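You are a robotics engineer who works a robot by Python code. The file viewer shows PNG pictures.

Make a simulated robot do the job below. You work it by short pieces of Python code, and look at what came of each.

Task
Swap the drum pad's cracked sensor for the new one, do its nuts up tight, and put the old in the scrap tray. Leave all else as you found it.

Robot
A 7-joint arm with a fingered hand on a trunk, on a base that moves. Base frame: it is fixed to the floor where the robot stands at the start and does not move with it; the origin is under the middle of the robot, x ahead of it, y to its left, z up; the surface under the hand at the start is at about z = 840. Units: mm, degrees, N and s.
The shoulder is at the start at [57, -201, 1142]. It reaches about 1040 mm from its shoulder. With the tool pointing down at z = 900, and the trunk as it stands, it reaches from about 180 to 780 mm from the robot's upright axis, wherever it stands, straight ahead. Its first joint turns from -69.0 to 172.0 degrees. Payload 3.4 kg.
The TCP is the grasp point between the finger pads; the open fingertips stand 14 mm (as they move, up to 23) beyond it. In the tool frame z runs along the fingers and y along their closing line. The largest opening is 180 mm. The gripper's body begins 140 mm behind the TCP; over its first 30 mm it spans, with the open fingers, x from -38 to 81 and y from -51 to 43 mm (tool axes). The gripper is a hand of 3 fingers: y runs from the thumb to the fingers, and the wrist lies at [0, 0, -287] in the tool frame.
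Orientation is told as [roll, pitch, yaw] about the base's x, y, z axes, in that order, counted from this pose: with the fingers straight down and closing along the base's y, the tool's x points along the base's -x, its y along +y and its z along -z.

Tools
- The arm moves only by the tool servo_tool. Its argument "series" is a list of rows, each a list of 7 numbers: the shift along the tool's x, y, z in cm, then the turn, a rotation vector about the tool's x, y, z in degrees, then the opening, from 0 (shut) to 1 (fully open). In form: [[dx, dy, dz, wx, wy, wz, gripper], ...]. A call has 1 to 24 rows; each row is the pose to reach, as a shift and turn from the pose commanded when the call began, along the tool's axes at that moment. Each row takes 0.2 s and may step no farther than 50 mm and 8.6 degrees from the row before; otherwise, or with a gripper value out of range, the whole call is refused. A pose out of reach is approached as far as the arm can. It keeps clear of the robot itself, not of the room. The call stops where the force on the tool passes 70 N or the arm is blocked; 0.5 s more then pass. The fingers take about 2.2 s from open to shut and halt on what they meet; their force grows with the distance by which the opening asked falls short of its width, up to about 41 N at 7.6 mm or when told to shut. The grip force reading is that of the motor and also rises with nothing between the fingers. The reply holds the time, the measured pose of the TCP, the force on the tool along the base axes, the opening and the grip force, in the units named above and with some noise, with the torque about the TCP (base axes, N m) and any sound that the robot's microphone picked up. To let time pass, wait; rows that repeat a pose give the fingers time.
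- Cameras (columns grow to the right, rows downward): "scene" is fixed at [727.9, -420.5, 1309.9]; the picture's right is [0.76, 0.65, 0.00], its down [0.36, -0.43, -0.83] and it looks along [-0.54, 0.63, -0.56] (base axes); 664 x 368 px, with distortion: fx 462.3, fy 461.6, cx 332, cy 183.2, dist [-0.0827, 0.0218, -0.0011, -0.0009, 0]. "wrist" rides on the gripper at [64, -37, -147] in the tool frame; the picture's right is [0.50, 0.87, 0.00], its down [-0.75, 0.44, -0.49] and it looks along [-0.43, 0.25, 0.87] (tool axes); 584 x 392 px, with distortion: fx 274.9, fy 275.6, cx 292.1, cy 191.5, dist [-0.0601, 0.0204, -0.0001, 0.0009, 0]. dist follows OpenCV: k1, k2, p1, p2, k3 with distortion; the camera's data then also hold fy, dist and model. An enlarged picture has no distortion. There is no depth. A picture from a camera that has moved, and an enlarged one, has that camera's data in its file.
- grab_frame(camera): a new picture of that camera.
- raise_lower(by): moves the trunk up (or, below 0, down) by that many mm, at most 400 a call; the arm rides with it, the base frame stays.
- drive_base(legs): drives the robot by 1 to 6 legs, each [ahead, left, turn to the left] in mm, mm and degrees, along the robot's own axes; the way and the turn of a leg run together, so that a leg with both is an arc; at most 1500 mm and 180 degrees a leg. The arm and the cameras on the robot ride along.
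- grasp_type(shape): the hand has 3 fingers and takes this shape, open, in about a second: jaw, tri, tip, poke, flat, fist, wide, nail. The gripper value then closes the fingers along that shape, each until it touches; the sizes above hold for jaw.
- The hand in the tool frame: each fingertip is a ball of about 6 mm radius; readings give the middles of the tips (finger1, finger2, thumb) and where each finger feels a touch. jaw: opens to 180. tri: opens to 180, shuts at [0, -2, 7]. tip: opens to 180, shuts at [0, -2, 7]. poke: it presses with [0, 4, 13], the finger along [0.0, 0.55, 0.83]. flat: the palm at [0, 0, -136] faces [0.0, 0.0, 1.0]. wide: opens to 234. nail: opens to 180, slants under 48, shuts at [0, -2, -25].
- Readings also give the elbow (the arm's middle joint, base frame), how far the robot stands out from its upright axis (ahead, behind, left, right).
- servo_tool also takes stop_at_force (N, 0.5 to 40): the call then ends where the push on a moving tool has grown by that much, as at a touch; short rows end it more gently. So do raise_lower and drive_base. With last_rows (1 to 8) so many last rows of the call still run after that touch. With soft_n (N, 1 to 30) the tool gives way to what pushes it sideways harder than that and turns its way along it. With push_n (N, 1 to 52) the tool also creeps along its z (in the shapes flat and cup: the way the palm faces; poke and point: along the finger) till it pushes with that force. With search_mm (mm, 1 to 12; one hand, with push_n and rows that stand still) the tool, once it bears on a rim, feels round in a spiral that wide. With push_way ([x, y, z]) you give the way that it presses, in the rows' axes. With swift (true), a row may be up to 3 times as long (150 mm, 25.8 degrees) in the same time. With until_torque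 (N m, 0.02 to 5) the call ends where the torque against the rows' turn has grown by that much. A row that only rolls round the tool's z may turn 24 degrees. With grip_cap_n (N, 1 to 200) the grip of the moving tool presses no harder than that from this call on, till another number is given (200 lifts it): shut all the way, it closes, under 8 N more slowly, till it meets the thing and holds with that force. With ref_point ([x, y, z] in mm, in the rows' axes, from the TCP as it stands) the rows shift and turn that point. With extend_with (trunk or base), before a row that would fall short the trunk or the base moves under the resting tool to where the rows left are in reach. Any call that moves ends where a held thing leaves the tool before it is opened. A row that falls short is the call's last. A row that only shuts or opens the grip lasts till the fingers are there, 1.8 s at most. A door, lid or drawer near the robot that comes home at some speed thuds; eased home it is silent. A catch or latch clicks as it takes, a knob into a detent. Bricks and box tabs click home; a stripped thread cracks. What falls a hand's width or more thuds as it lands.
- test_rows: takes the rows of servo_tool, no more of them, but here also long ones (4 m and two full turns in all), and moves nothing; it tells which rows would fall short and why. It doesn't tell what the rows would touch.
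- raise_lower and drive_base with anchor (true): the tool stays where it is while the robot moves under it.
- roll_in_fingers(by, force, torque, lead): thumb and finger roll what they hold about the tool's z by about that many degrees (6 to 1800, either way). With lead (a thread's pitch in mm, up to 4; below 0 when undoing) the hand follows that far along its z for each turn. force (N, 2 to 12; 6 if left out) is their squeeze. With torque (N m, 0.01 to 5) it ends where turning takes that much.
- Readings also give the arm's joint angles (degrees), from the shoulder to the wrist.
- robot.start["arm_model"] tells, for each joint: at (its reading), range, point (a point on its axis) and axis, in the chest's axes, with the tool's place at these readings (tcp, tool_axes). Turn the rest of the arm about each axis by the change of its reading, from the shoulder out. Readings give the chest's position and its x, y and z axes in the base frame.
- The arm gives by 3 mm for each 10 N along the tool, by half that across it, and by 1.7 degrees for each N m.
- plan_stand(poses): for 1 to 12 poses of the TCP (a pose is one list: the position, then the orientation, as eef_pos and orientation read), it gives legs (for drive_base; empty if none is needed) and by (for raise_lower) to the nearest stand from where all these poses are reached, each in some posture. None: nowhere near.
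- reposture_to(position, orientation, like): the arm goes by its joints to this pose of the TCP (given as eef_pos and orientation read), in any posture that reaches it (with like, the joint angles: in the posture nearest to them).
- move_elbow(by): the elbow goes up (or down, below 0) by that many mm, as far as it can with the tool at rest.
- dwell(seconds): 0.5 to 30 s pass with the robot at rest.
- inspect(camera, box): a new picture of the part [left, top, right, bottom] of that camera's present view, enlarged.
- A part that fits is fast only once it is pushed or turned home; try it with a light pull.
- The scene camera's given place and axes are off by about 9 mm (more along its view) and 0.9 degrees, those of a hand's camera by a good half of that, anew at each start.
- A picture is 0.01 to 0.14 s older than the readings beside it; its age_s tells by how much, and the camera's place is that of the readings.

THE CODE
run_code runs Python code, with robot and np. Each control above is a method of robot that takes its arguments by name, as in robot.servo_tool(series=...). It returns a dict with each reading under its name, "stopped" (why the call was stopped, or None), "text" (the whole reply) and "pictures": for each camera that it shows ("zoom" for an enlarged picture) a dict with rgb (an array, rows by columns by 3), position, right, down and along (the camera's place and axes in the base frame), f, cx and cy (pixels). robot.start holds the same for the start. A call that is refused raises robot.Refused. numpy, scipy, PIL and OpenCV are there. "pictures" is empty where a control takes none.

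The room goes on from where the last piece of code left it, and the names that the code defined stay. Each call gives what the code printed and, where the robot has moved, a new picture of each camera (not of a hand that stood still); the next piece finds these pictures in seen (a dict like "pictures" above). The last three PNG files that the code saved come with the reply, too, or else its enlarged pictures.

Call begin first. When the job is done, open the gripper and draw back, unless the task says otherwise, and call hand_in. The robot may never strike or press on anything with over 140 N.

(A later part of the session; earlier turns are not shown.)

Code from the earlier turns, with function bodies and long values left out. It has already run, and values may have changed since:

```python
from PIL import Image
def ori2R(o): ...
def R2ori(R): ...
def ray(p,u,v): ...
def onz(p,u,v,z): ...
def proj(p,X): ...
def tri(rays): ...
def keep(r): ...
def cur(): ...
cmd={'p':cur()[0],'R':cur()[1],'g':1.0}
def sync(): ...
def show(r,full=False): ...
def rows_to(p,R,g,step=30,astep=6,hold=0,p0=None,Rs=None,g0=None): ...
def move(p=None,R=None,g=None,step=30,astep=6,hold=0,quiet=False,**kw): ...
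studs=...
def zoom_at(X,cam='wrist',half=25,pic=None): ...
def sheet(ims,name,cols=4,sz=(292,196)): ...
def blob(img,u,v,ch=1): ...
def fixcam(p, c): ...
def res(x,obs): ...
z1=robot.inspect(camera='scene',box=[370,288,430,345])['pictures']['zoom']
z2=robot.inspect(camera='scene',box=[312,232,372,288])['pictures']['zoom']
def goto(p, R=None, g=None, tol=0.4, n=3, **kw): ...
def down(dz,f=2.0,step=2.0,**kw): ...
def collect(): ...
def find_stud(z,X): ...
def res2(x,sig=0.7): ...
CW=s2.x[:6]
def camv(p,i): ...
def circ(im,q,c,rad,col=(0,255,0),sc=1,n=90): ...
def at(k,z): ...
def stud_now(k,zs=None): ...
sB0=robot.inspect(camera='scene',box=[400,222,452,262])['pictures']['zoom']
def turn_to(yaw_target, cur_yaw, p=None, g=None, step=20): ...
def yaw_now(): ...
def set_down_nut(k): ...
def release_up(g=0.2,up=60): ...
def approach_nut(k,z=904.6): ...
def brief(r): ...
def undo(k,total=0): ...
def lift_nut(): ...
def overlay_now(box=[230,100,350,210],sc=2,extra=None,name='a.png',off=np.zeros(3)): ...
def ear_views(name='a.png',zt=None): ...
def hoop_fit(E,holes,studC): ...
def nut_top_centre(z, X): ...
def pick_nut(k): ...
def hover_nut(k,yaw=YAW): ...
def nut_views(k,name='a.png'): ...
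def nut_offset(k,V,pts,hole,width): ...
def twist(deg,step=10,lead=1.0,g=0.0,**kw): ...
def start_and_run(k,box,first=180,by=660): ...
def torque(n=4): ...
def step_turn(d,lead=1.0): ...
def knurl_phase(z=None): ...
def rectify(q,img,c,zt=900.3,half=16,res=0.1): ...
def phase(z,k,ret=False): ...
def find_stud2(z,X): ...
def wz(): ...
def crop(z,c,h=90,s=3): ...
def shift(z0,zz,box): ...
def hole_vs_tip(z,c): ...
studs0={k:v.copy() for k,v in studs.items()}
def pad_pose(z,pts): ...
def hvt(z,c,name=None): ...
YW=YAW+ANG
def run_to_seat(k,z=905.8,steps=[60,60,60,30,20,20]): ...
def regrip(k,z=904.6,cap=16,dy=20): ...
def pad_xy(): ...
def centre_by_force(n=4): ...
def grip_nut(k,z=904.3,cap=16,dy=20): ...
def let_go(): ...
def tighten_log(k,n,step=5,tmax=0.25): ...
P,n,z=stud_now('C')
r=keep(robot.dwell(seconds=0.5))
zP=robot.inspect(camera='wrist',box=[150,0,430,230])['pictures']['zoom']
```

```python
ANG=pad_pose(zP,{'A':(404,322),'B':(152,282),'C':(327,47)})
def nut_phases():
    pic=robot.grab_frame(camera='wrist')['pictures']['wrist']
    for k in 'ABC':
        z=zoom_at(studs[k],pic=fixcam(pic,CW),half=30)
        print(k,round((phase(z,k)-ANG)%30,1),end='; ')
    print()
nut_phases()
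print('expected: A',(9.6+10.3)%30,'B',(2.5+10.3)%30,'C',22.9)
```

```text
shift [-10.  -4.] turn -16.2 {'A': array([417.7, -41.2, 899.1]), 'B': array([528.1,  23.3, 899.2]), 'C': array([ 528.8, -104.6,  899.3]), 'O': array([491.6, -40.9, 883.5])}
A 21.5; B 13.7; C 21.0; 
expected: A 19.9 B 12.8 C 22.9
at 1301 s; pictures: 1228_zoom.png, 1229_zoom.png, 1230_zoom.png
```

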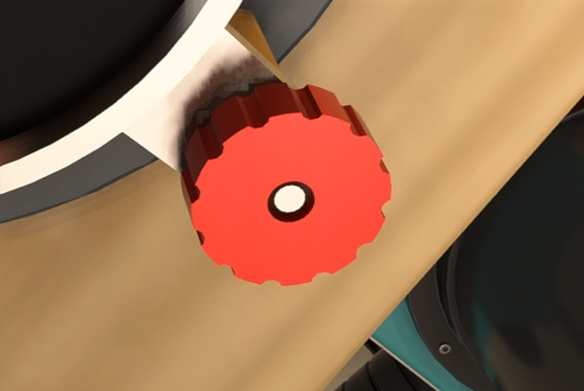

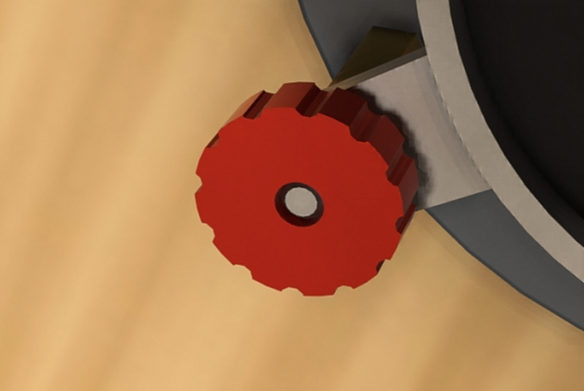

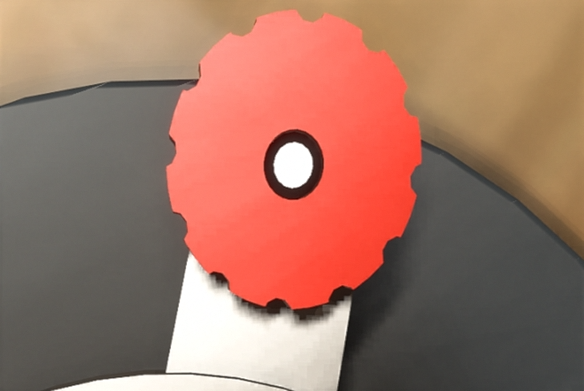

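```python
Oc=studs['O']; O0=studs0['O']
goto([Oc[0],Oc[1],925],[0,0,106.5+ANG],g=0.72,n=1)
r=down(925-892.5,f=3,step=2.5)
r=move(g=0.62,hold=1,quiet=True)
r=move(g=0.0,hold=5,grip_cap_n=6); print(r.get('touch'),r.get('mean force'))
for c in [10,15]: r=move(g=0.0,hold=2,grip_cap_n=c,quiet=True)
print(r['text'])
z=robot.inspect(camera='scene',box=[300,215,455,345])
```

```text
t 1302.5 pos [491.2, -40.5, 926.9] ori [-0.2, 0.2, 90.1] F [-0.2, 0.2, 0.2] T [0.0, 0.01, -0.01] w 131.0 ff 0.1 stop None
t 1305.5 pos [492.3, -39.2, 895.4] ori [-0.1, 0.3, 90.1] F [0.7, -0.8, 0.6] T [0.04, -0.03, -0.01] w 131.0 ff 0.0 stop None
t 1308.8 pos [492.2, -42.1, 898.6] ori [-0.2, 0.2, 90.0] F [0.9, -0.6, 6.7] T [0.0, 0.05, -0.02] w 94.8 ff 6.0 stop None
[[47.6, 27.1, 7.0], [-46.7, 28.1, 6.7], [0.0, -50.3, 7.9]] [-0.05, -0.18, 2.78]
time: 1310.2
eef_pos: [492.4, -42.0, 898.7]
orientation: [-0.2, 0.2, 90.0]
ft_force: [2.3, -0.6, 8.5]
mean force: [1.08, -0.37, 7.28]
ft_torque: [-0.04, -0.03, 0.01]
gripper_width: 92.5
finger_force: 15.1
shape: tip
fingertips: [[48.0, 28.1, 6.5], [-47.7, 27.4, 6.9], [-0.4, -51.2, 6.3]]
touch: [[47.1, 26.7, 7.4], [-47.4, 26.8, 6.8], [0.0, -49.3, 6.0]]
joint angles: [89.2, 32.6, -81.9, 100.9, -94.2, 96.1, 68.3]
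elbow: [389.0, -375.3, 1154.3]
joints allow a turn about the tool's z of: [100.0, -240.0]
trunk travel left (down, up): [-290.0, 253.0]
robot x, y, heading: [-2.7, -1.4, 0.6]
stands out: [600.0, 256.0, 238.0, 457.0]
chest position: [28.1, -5.2, 1182.9]
chest axes: [[0.9963, 0.0115, -0.0851], [-0.0112, 0.9999, 0.0033], [0.0852, -0.0024, 0.9964]]
at 1310 s; pictures: scene, wrist, 1238_zoom.png
```

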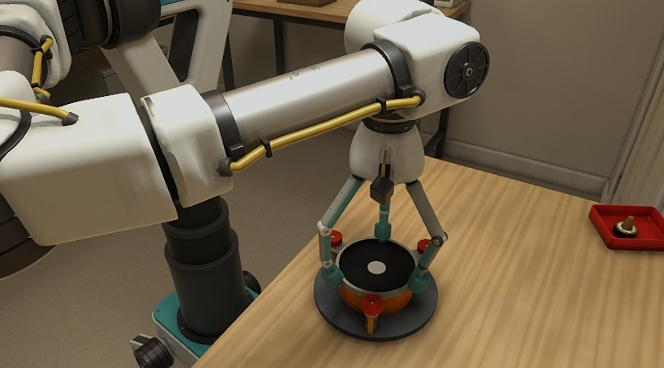

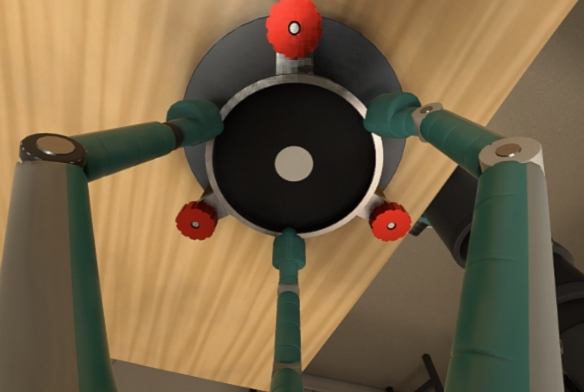

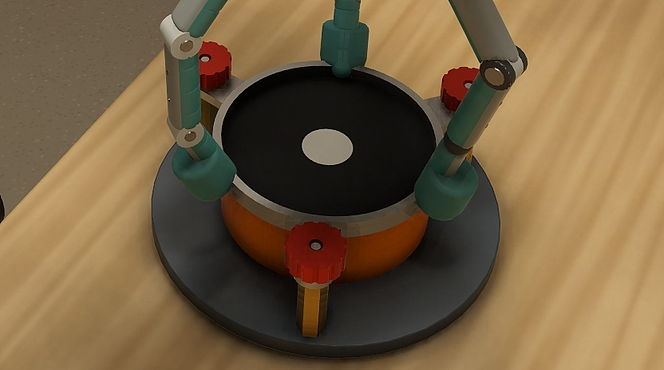

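```python
sync()
r=move(cmd['p']+[0,0,2],g=0.66,hold=3)
r=goto([Oc[0],Oc[1],891.5],[0,0,106.5+ANG],step=1.5,n=2,stop_at_force=4)
r=move(g=0.0,hold=5,grip_cap_n=6); print(r.get('touch'),r.get('mean force'))
for c in [10,15]: r=move(g=0.0,hold=2,grip_cap_n=c,quiet=True)
print(r['text'])
z=robot.inspect(camera='scene',box=[300,215,455,345])
```

```text
t 1311.2 pos [491.9, -42.4, 898.1] ori [-0.2, 0.3, 90.1] F [-0.1, 1.2, 0.2] T [-0.02, 0.0, 0.02] w 118.8 ff 0.1 stop None
t 1314.3 pos [490.9, -39.7, 892.3] ori [0.2, -0.2, 90.6] F [0.0, -0.5, 0.3] T [-0.02, 0.02, 0.0] w 118.8 ff 0.1 stop None
t 1316.8 pos [490.6, -40.6, 892.9] ori [0.2, -0.1, 90.5] F [-0.6, -1.0, 1.0] T [-0.03, 0.11, 0.01] w 101.3 ff 6.0 stop None
[[46.7, 26.2, 7.3], None, None] [-0.09, -0.35, 1.61]
time: 1318.3
eef_pos: [491.9, -39.7, 897.3]
orientation: [0.0, -0.2, 90.5]
ft_force: [1.5, -2.1, 14.5]
mean force: [0.57, -1.38, 9.84]
ft_torque: [-0.11, 0.02, -0.06]
gripper_width: 92.8
finger_force: 15.0
shape: tip
fingertips: [[47.7, 28.4, 6.5], [-47.2, 26.7, 7.6], [0.1, -50.7, 6.3]]
joint angles: [88.9, 32.7, -81.7, 100.7, -94.0, 95.9, 67.6]
elbow: [388.4, -379.4, 1152.6]
joints allow a turn about the tool's z of: [100.0, -240.0]
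trunk travel left (down, up): [-290.0, 253.0]
robot x, y, heading: [-2.7, -1.4, 0.6]
stands out: [601.0, 256.0, 238.0, 459.0]
chest position: [27.0, -3.6, 1182.0]
chest axes: [[0.9963, 0.0115, -0.0847], [-0.0112, 0.9999, 0.0036], [0.0847, -0.0026, 0.9964]]
at 1318 s; pictures: scene, wrist, 1247_zoom.png
```

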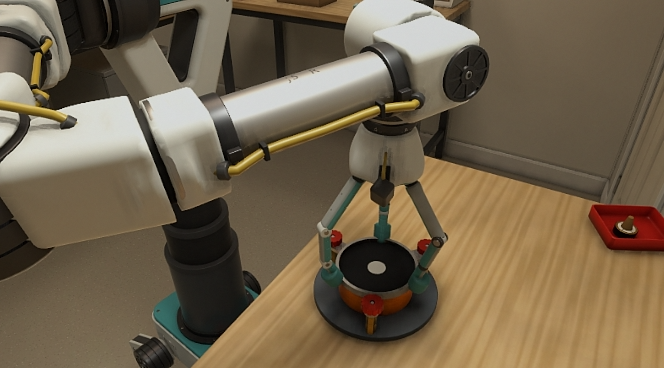

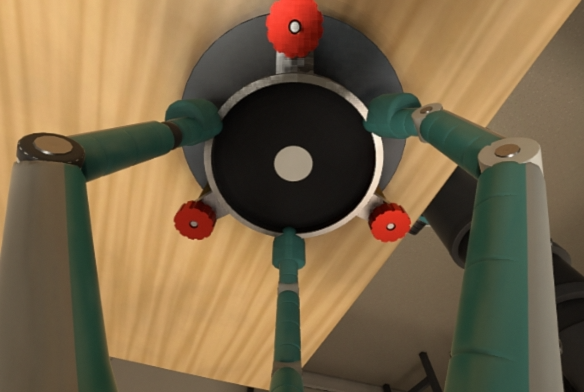

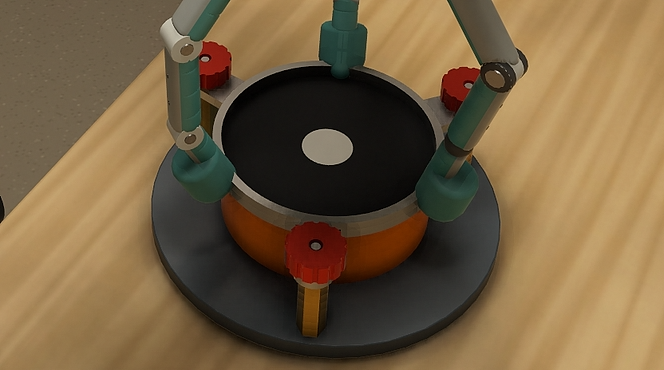

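```python
sync()
r=move(cmd['p']+[0,0,2],g=0.66,hold=3,grip_cap_n=5)
r=goto([Oc[0],Oc[1],888],[0,0,106.5+ANG],step=1.5,n=2,stop_at_force=4)
z=robot.inspect(camera='scene',box=[300,215,455,345])
r=move(g=0.0,hold=5,grip_cap_n=5); print(r.get('touch'),r.get('mean force'))
r=move(g=0.0,hold=3,grip_cap_n=7.5); print(r.get('touch'),r.get('mean force'))
r=keep(robot.dwell(seconds=1.5)); print(r['text'])
z=robot.inspect(camera='scene',box=[300,215,455,345])
```

```text
t 1319.4 pos [490.7, -38.9, 895.0] ori [0.1, -0.3, 90.6] F [-0.1, 0.1, 0.2] T [0.0, -0.01, 0.03] w 120.1 ff 0.0 stop None
t 1322.7 pos [492.5, -42.5, 888.5] ori [0.3, 0.3, 90.2] F [-0.2, 0.5, 0.2] T [0.03, 0.01, 0.03] w 119.8 ff 0.1 stop None
t 1325.5 pos [492.0, -40.5, 886.5] ori [0.4, 0.4, 90.1] F [1.6, 1.1, -4.3] T [-0.25, -0.07, -0.01] w 96.8 ff 0.0 stop None
None [0.38, 0.63, -3.21]
t 1326.5 pos [491.9, -40.5, 887.0] ori [0.2, 0.5, 90.1] F [-1.0, 2.2, -2.7] T [-0.2, -0.1, 0.0] w 97.5 ff 0.1 stop None
None [-0.4, 1.08, -3.07]
time: 1328.1
eef_pos: [492.3, -40.6, 886.4]
orientation: [0.4, 0.4, 90.0]
ft_force: [1.6, 0.7, -0.6]
mean force: [0.24, 0.77, -3.96]
ft_torque: [-0.12, 0.09, 0.0]
gripper_width: 95.2
finger_force: 0.0
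shape: tip
fingertips: [[52.1, 30.3, 7.0], [-48.7, 29.0, 7.6], [0.0, -49.1, 7.8]]
touch: [-, -, [-0.8, -48.8, 2.5]]
joint angles: [88.3, 32.5, -82.3, 100.4, -94.7, 95.7, 67.9]
elbow: [390.0, -375.5, 1149.1]
trunk travel left (down, up): [-290.0, 253.0]
robot x, y, heading: [-2.6, -1.4, 0.6]
stands out: [604.0, 256.0, 238.0, 457.0]
chest position: [31.1, -4.1, 1181.7]
chest axes: [[0.9962, 0.0114, -0.0868], [-0.0112, 0.9999, 0.0032], [0.0869, -0.0022, 0.9962]]
at 1328 s; pictures: scene, wrist, 1253_zoom.png, 1257_zoom.png
```

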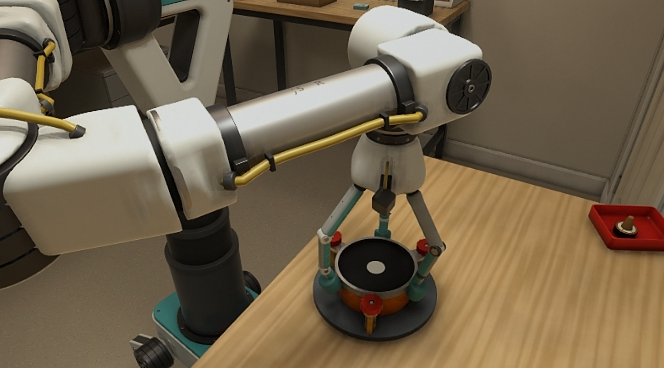

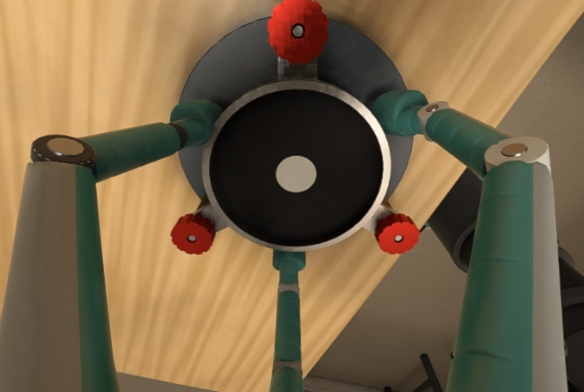

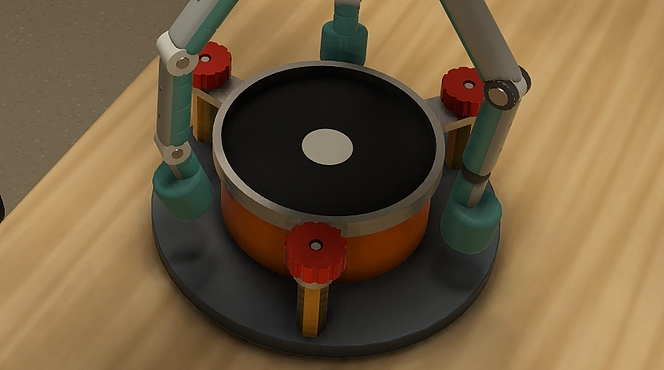

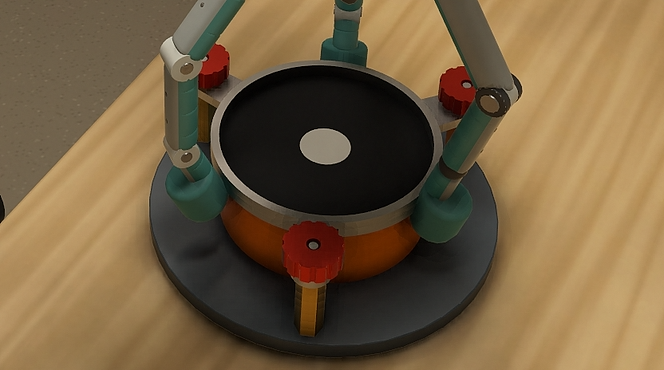

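```python
sync()
o=R2ori(cmd['R'])
r=move([O0[0]+0.5,O0[1]+0.5,887],[0,0,106.5],step=1.2,astep=1.5); print(r['text'])
r=move(g=0.68,hold=3)
r=move(cmd['p']+[0,0,70],g=0.7,step=6)
r=move(g=0.9,quiet=True)
r=keep(robot.dwell(seconds=0.5))
zP=robot.inspect(camera='wrist',box=[150,0,430,230])['pictures']['zoom']
z=robot.inspect(camera='scene',box=[310,220,460,345])
```

```text
t 1330.9 pos [503.6, -36.5, 883.8] ori [-0.6, 0.0, 106.3] F [-0.8, -1.2, -9.1] T [0.03, -0.15, 0.0] w 96.8 ff 7.7 stop None
time: 1330.9
eef_pos: [503.6, -36.5, 883.8]
orientation: [-0.6, 0.0, 106.3]
ft_force: [-0.8, -1.2, -9.1]
ft_torque: [0.03, -0.15, 0.0]
gripper_width: 96.8
finger_force: 7.7
shape: tip
fingertips: [[51.1, 31.3, 8.1], [-48.7, 29.0, 7.6], [0.8, -50.0, 7.2]]
joint angles: [88.4, 32.0, -82.5, 99.5, -95.5, 94.7, 51.3]
elbow: [389.9, -373.1, 1149.6]
joints allow a turn about the tool's z of: [120.0, -220.0]
trunk travel left (down, up): [-290.0, 253.0]
robot x, y, heading: [-2.6, -1.4, 0.6]
stands out: [608.0, 256.0, 238.0, 454.0]
chest position: [30.8, -4.2, 1182.3]
chest axes: [[0.9961, 0.0115, -0.0874], [-0.0112, 0.9999, 0.0036], [0.0874, -0.0026, 0.9962]]
t 1332.9 pos [503.1, -36.8, 883.9] ori [-0.7, -0.1, 106.3] F [0.6, 0.2, 0.6] T [0.0, 0.02, 0.01] w 123.1 ff 0.0 stop None
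t 1335.9 pos [503.4, -36.1, 958.5] ori [-0.7, -0.1, 106.9] F [1.0, -0.4, -0.2] T [0.02, 0.02, -0.02] w 127.0 ff 0.1 stop None
at 1337 s; pictures: scene, wrist, 1264_zoom.png, 1265_zoom.png
```

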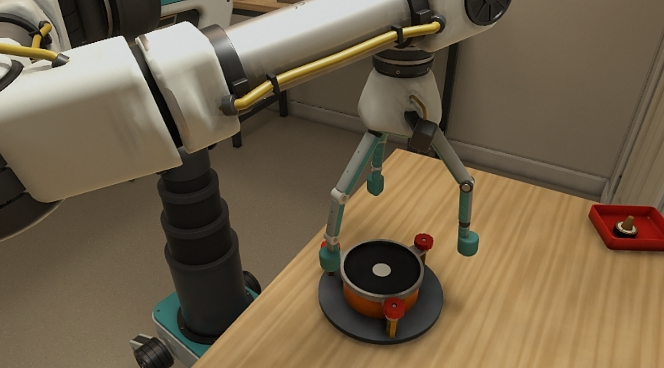

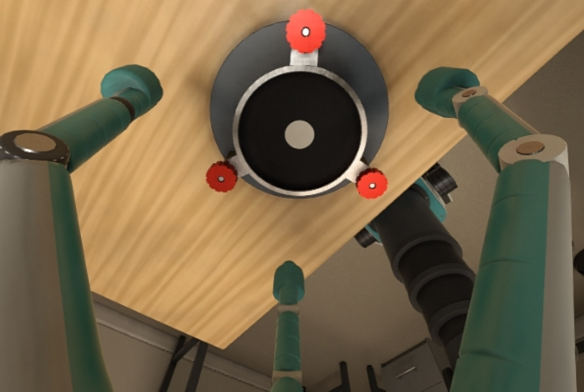

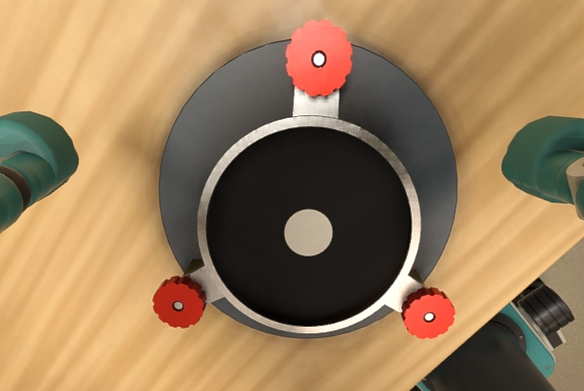

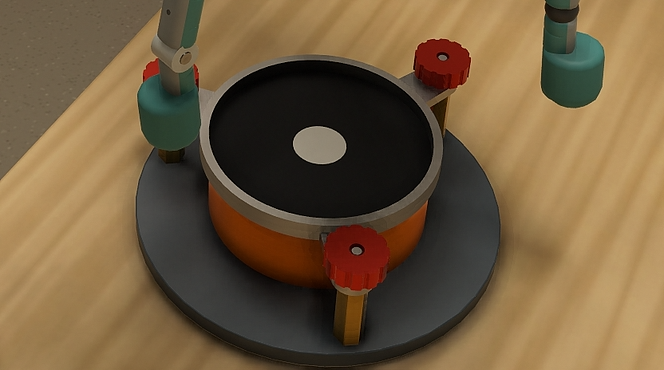

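```python
ANG=pad_pose(zP,{'A':(429,317),'B':(178,306),'C':(319,59)})
nut_phases()
r=move([520,39,1000],[0,0,150],g=0.9)
zc2=robot.inspect(camera='scene',box=[364,288,424,345])['pictures']['zoom']
za2=robot.inspect(camera='scene',box=[308,232,368,288])['pictures']['zoom']
sB2=robot.inspect(camera='scene',box=[397,222,449,262])['pictures']['zoom']
```

```text
shift [-4.  -3.9] turn -1.9 {'A': array([426.1, -59.4, 899.1]), 'B': array([517. ,  30.5, 899.2]), 'C': array([549.5, -93.2, 899.3]), 'O': array([497.6, -40.7, 883.5])}
A 21.6; B 13.7; C 21.1; 
t 1339.6 pos [519.2, 39.3, 1001.5] ori [-0.3, 0.4, 150.2] F [-0.6, 0.2, 0.5] T [-0.01, 0.04, -0.03] w 161.5 ff 0.1 stop None
at 1340 s; pictures: scene, wrist, 1272_zoom.png, 1273_zoom.png, 1274_zoom.png
```

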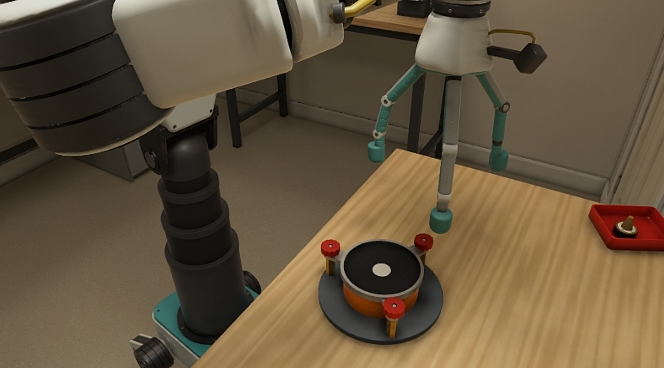

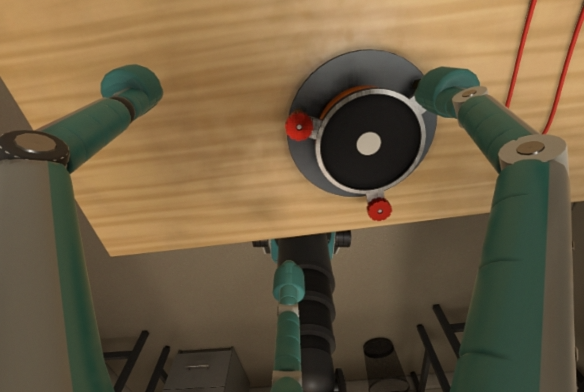

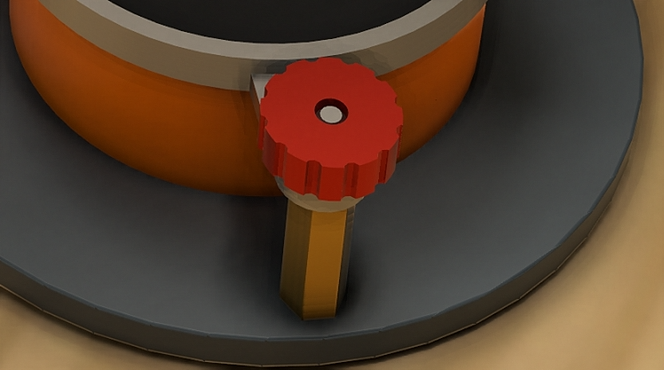

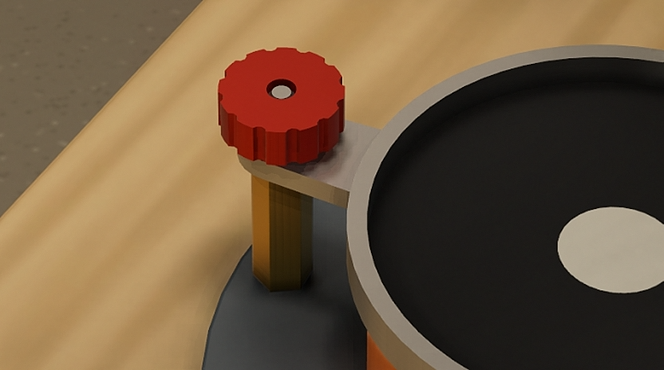

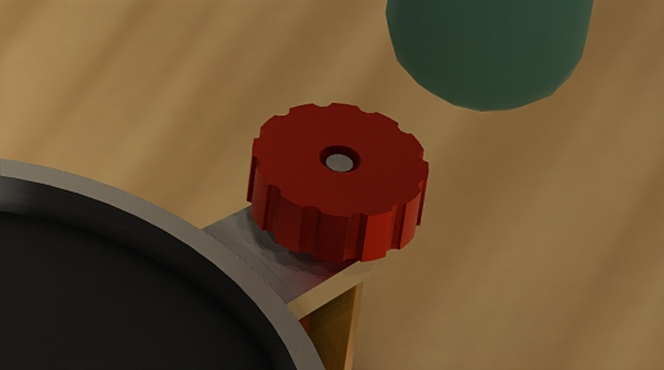

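```python
print('A',hole_vs_tip(z2,(276,97)),hole_vs_tip(za2,(281,92)))
print('C',hole_vs_tip(z1,(333,110)),hole_vs_tip(zc2,(331,114)))
print('B',hvt(sB0,(335,152))[0],hvt(sB2,(340,163))[0])
r=move([480,-120,1100],[0,0,60],g=1.0)
r=move([470,-200,1130],[0,0,10],g=1.0)
r=keep(robot.grasp_type(shape='jaw'))
r=keep(robot.dwell(seconds=2))
Image.fromarray(robot.grab_frame(camera='wrist')['pictures']['wrist']['rgb']).save('a.png')
Image.fromarray(robot.inspect(camera='scene',box=[574,180,664,262])['pictures']['zoom']['rgb']).save('b.png')
r=move([441,20,1100],[0,0,10],g=1.0); print(r['text'])
```

```text
A (array([30.4 , 26.62]), array([30.43, 30.1 ]), array([21.55, 29.91])) (array([30.36, 27.05]), array([30.39, 30.06]), array([22.1 , 29.57]))
C (array([30.96, 27.23]), array([30.53, 30.74]), array([25.62, 34.17])) (array([30.32, 27.47]), array([30.04, 30.45]), array([26.03, 34.19]))
B 8.12 7.62
t 1343.4 pos [481.0, -118.9, 1101.7] ori [0.0, -0.1, 60.2] F [0.1, 0.1, 0.2] T [-0.02, 0.02, -0.04] w 179.1 ff 0.0 stop None
t 1345.8 pos [469.1, -200.9, 1129.8] ori [0.1, -0.7, 10.3] F [0.4, 0.3, 0.3] T [-0.02, -0.01, -0.03] w 179.1 ff 0.1 stop None
t 1350.9 pos [441.9, 18.5, 1101.7] ori [0.1, -0.4, 10.2] F [0.1, 0.4, 0.1] T [-0.01, 0.04, 0.0] w 179.1 ff 0.0 stop None
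time: 1350.9
eef_pos: [441.9, 18.5, 1101.7]
orientation: [0.1, -0.4, 10.2]
ft_force: [0.1, 0.4, 0.1]
ft_torque: [-0.01, 0.04, 0.0]
gripper_width: 179.1
finger_force: 0.0
shape: jaw
fingertips: [[82.6, 49.2, 7.2], [-83.5, 49.4, 7.2], [-0.7, -95.6, 6.4]]
joint angles: [121.0, 24.7, -92.0, 97.3, -65.7, 95.5, 154.0]
elbow: [374.6, -325.7, 1341.7]
joints allow a turn about the tool's z of: [20.0, -330.0]
trunk travel left (down, up): [-289.0, 254.0]
robot x, y, heading: [-2.6, -1.4, 0.6]
stands out: [549.0, 256.0, 238.0, 401.0]
chest position: [28.3, -3.1, 1182.9]
chest axes: [[0.9963, 0.0113, -0.0847], [-0.0112, 0.9999, 0.002], [0.0847, -0.001, 0.9964]]
at 1351 s; pictures: scene, wrist, a.png, b.png
```

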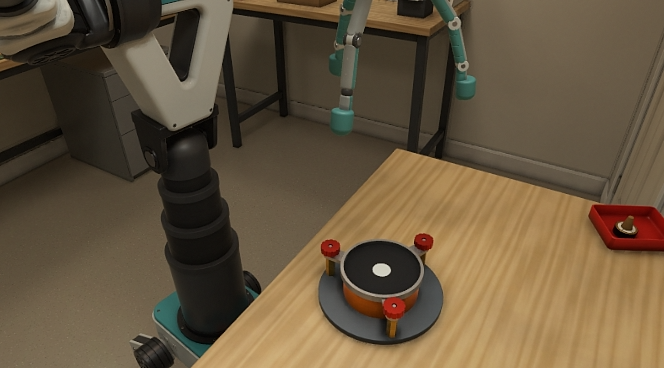

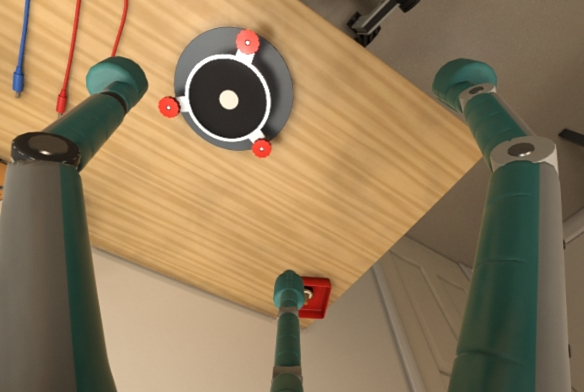

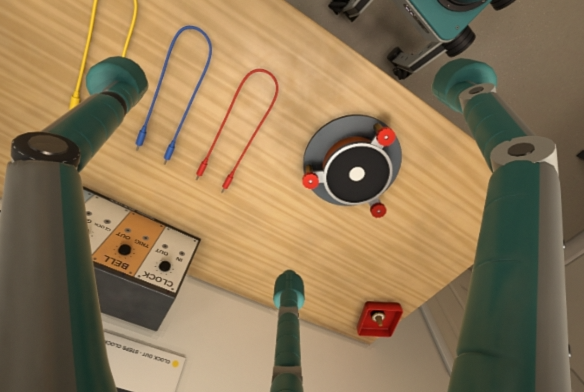

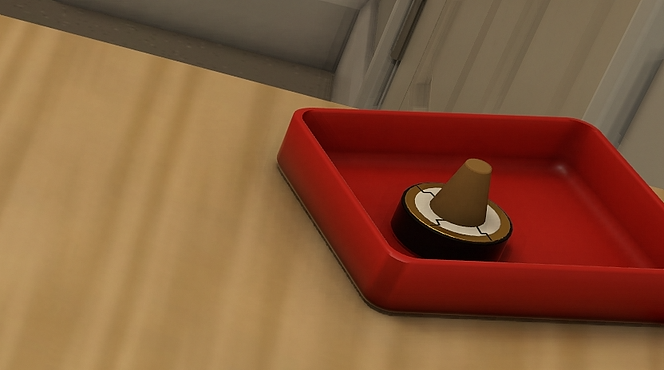

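Request:
hand_in()

```text
Handed in.
```

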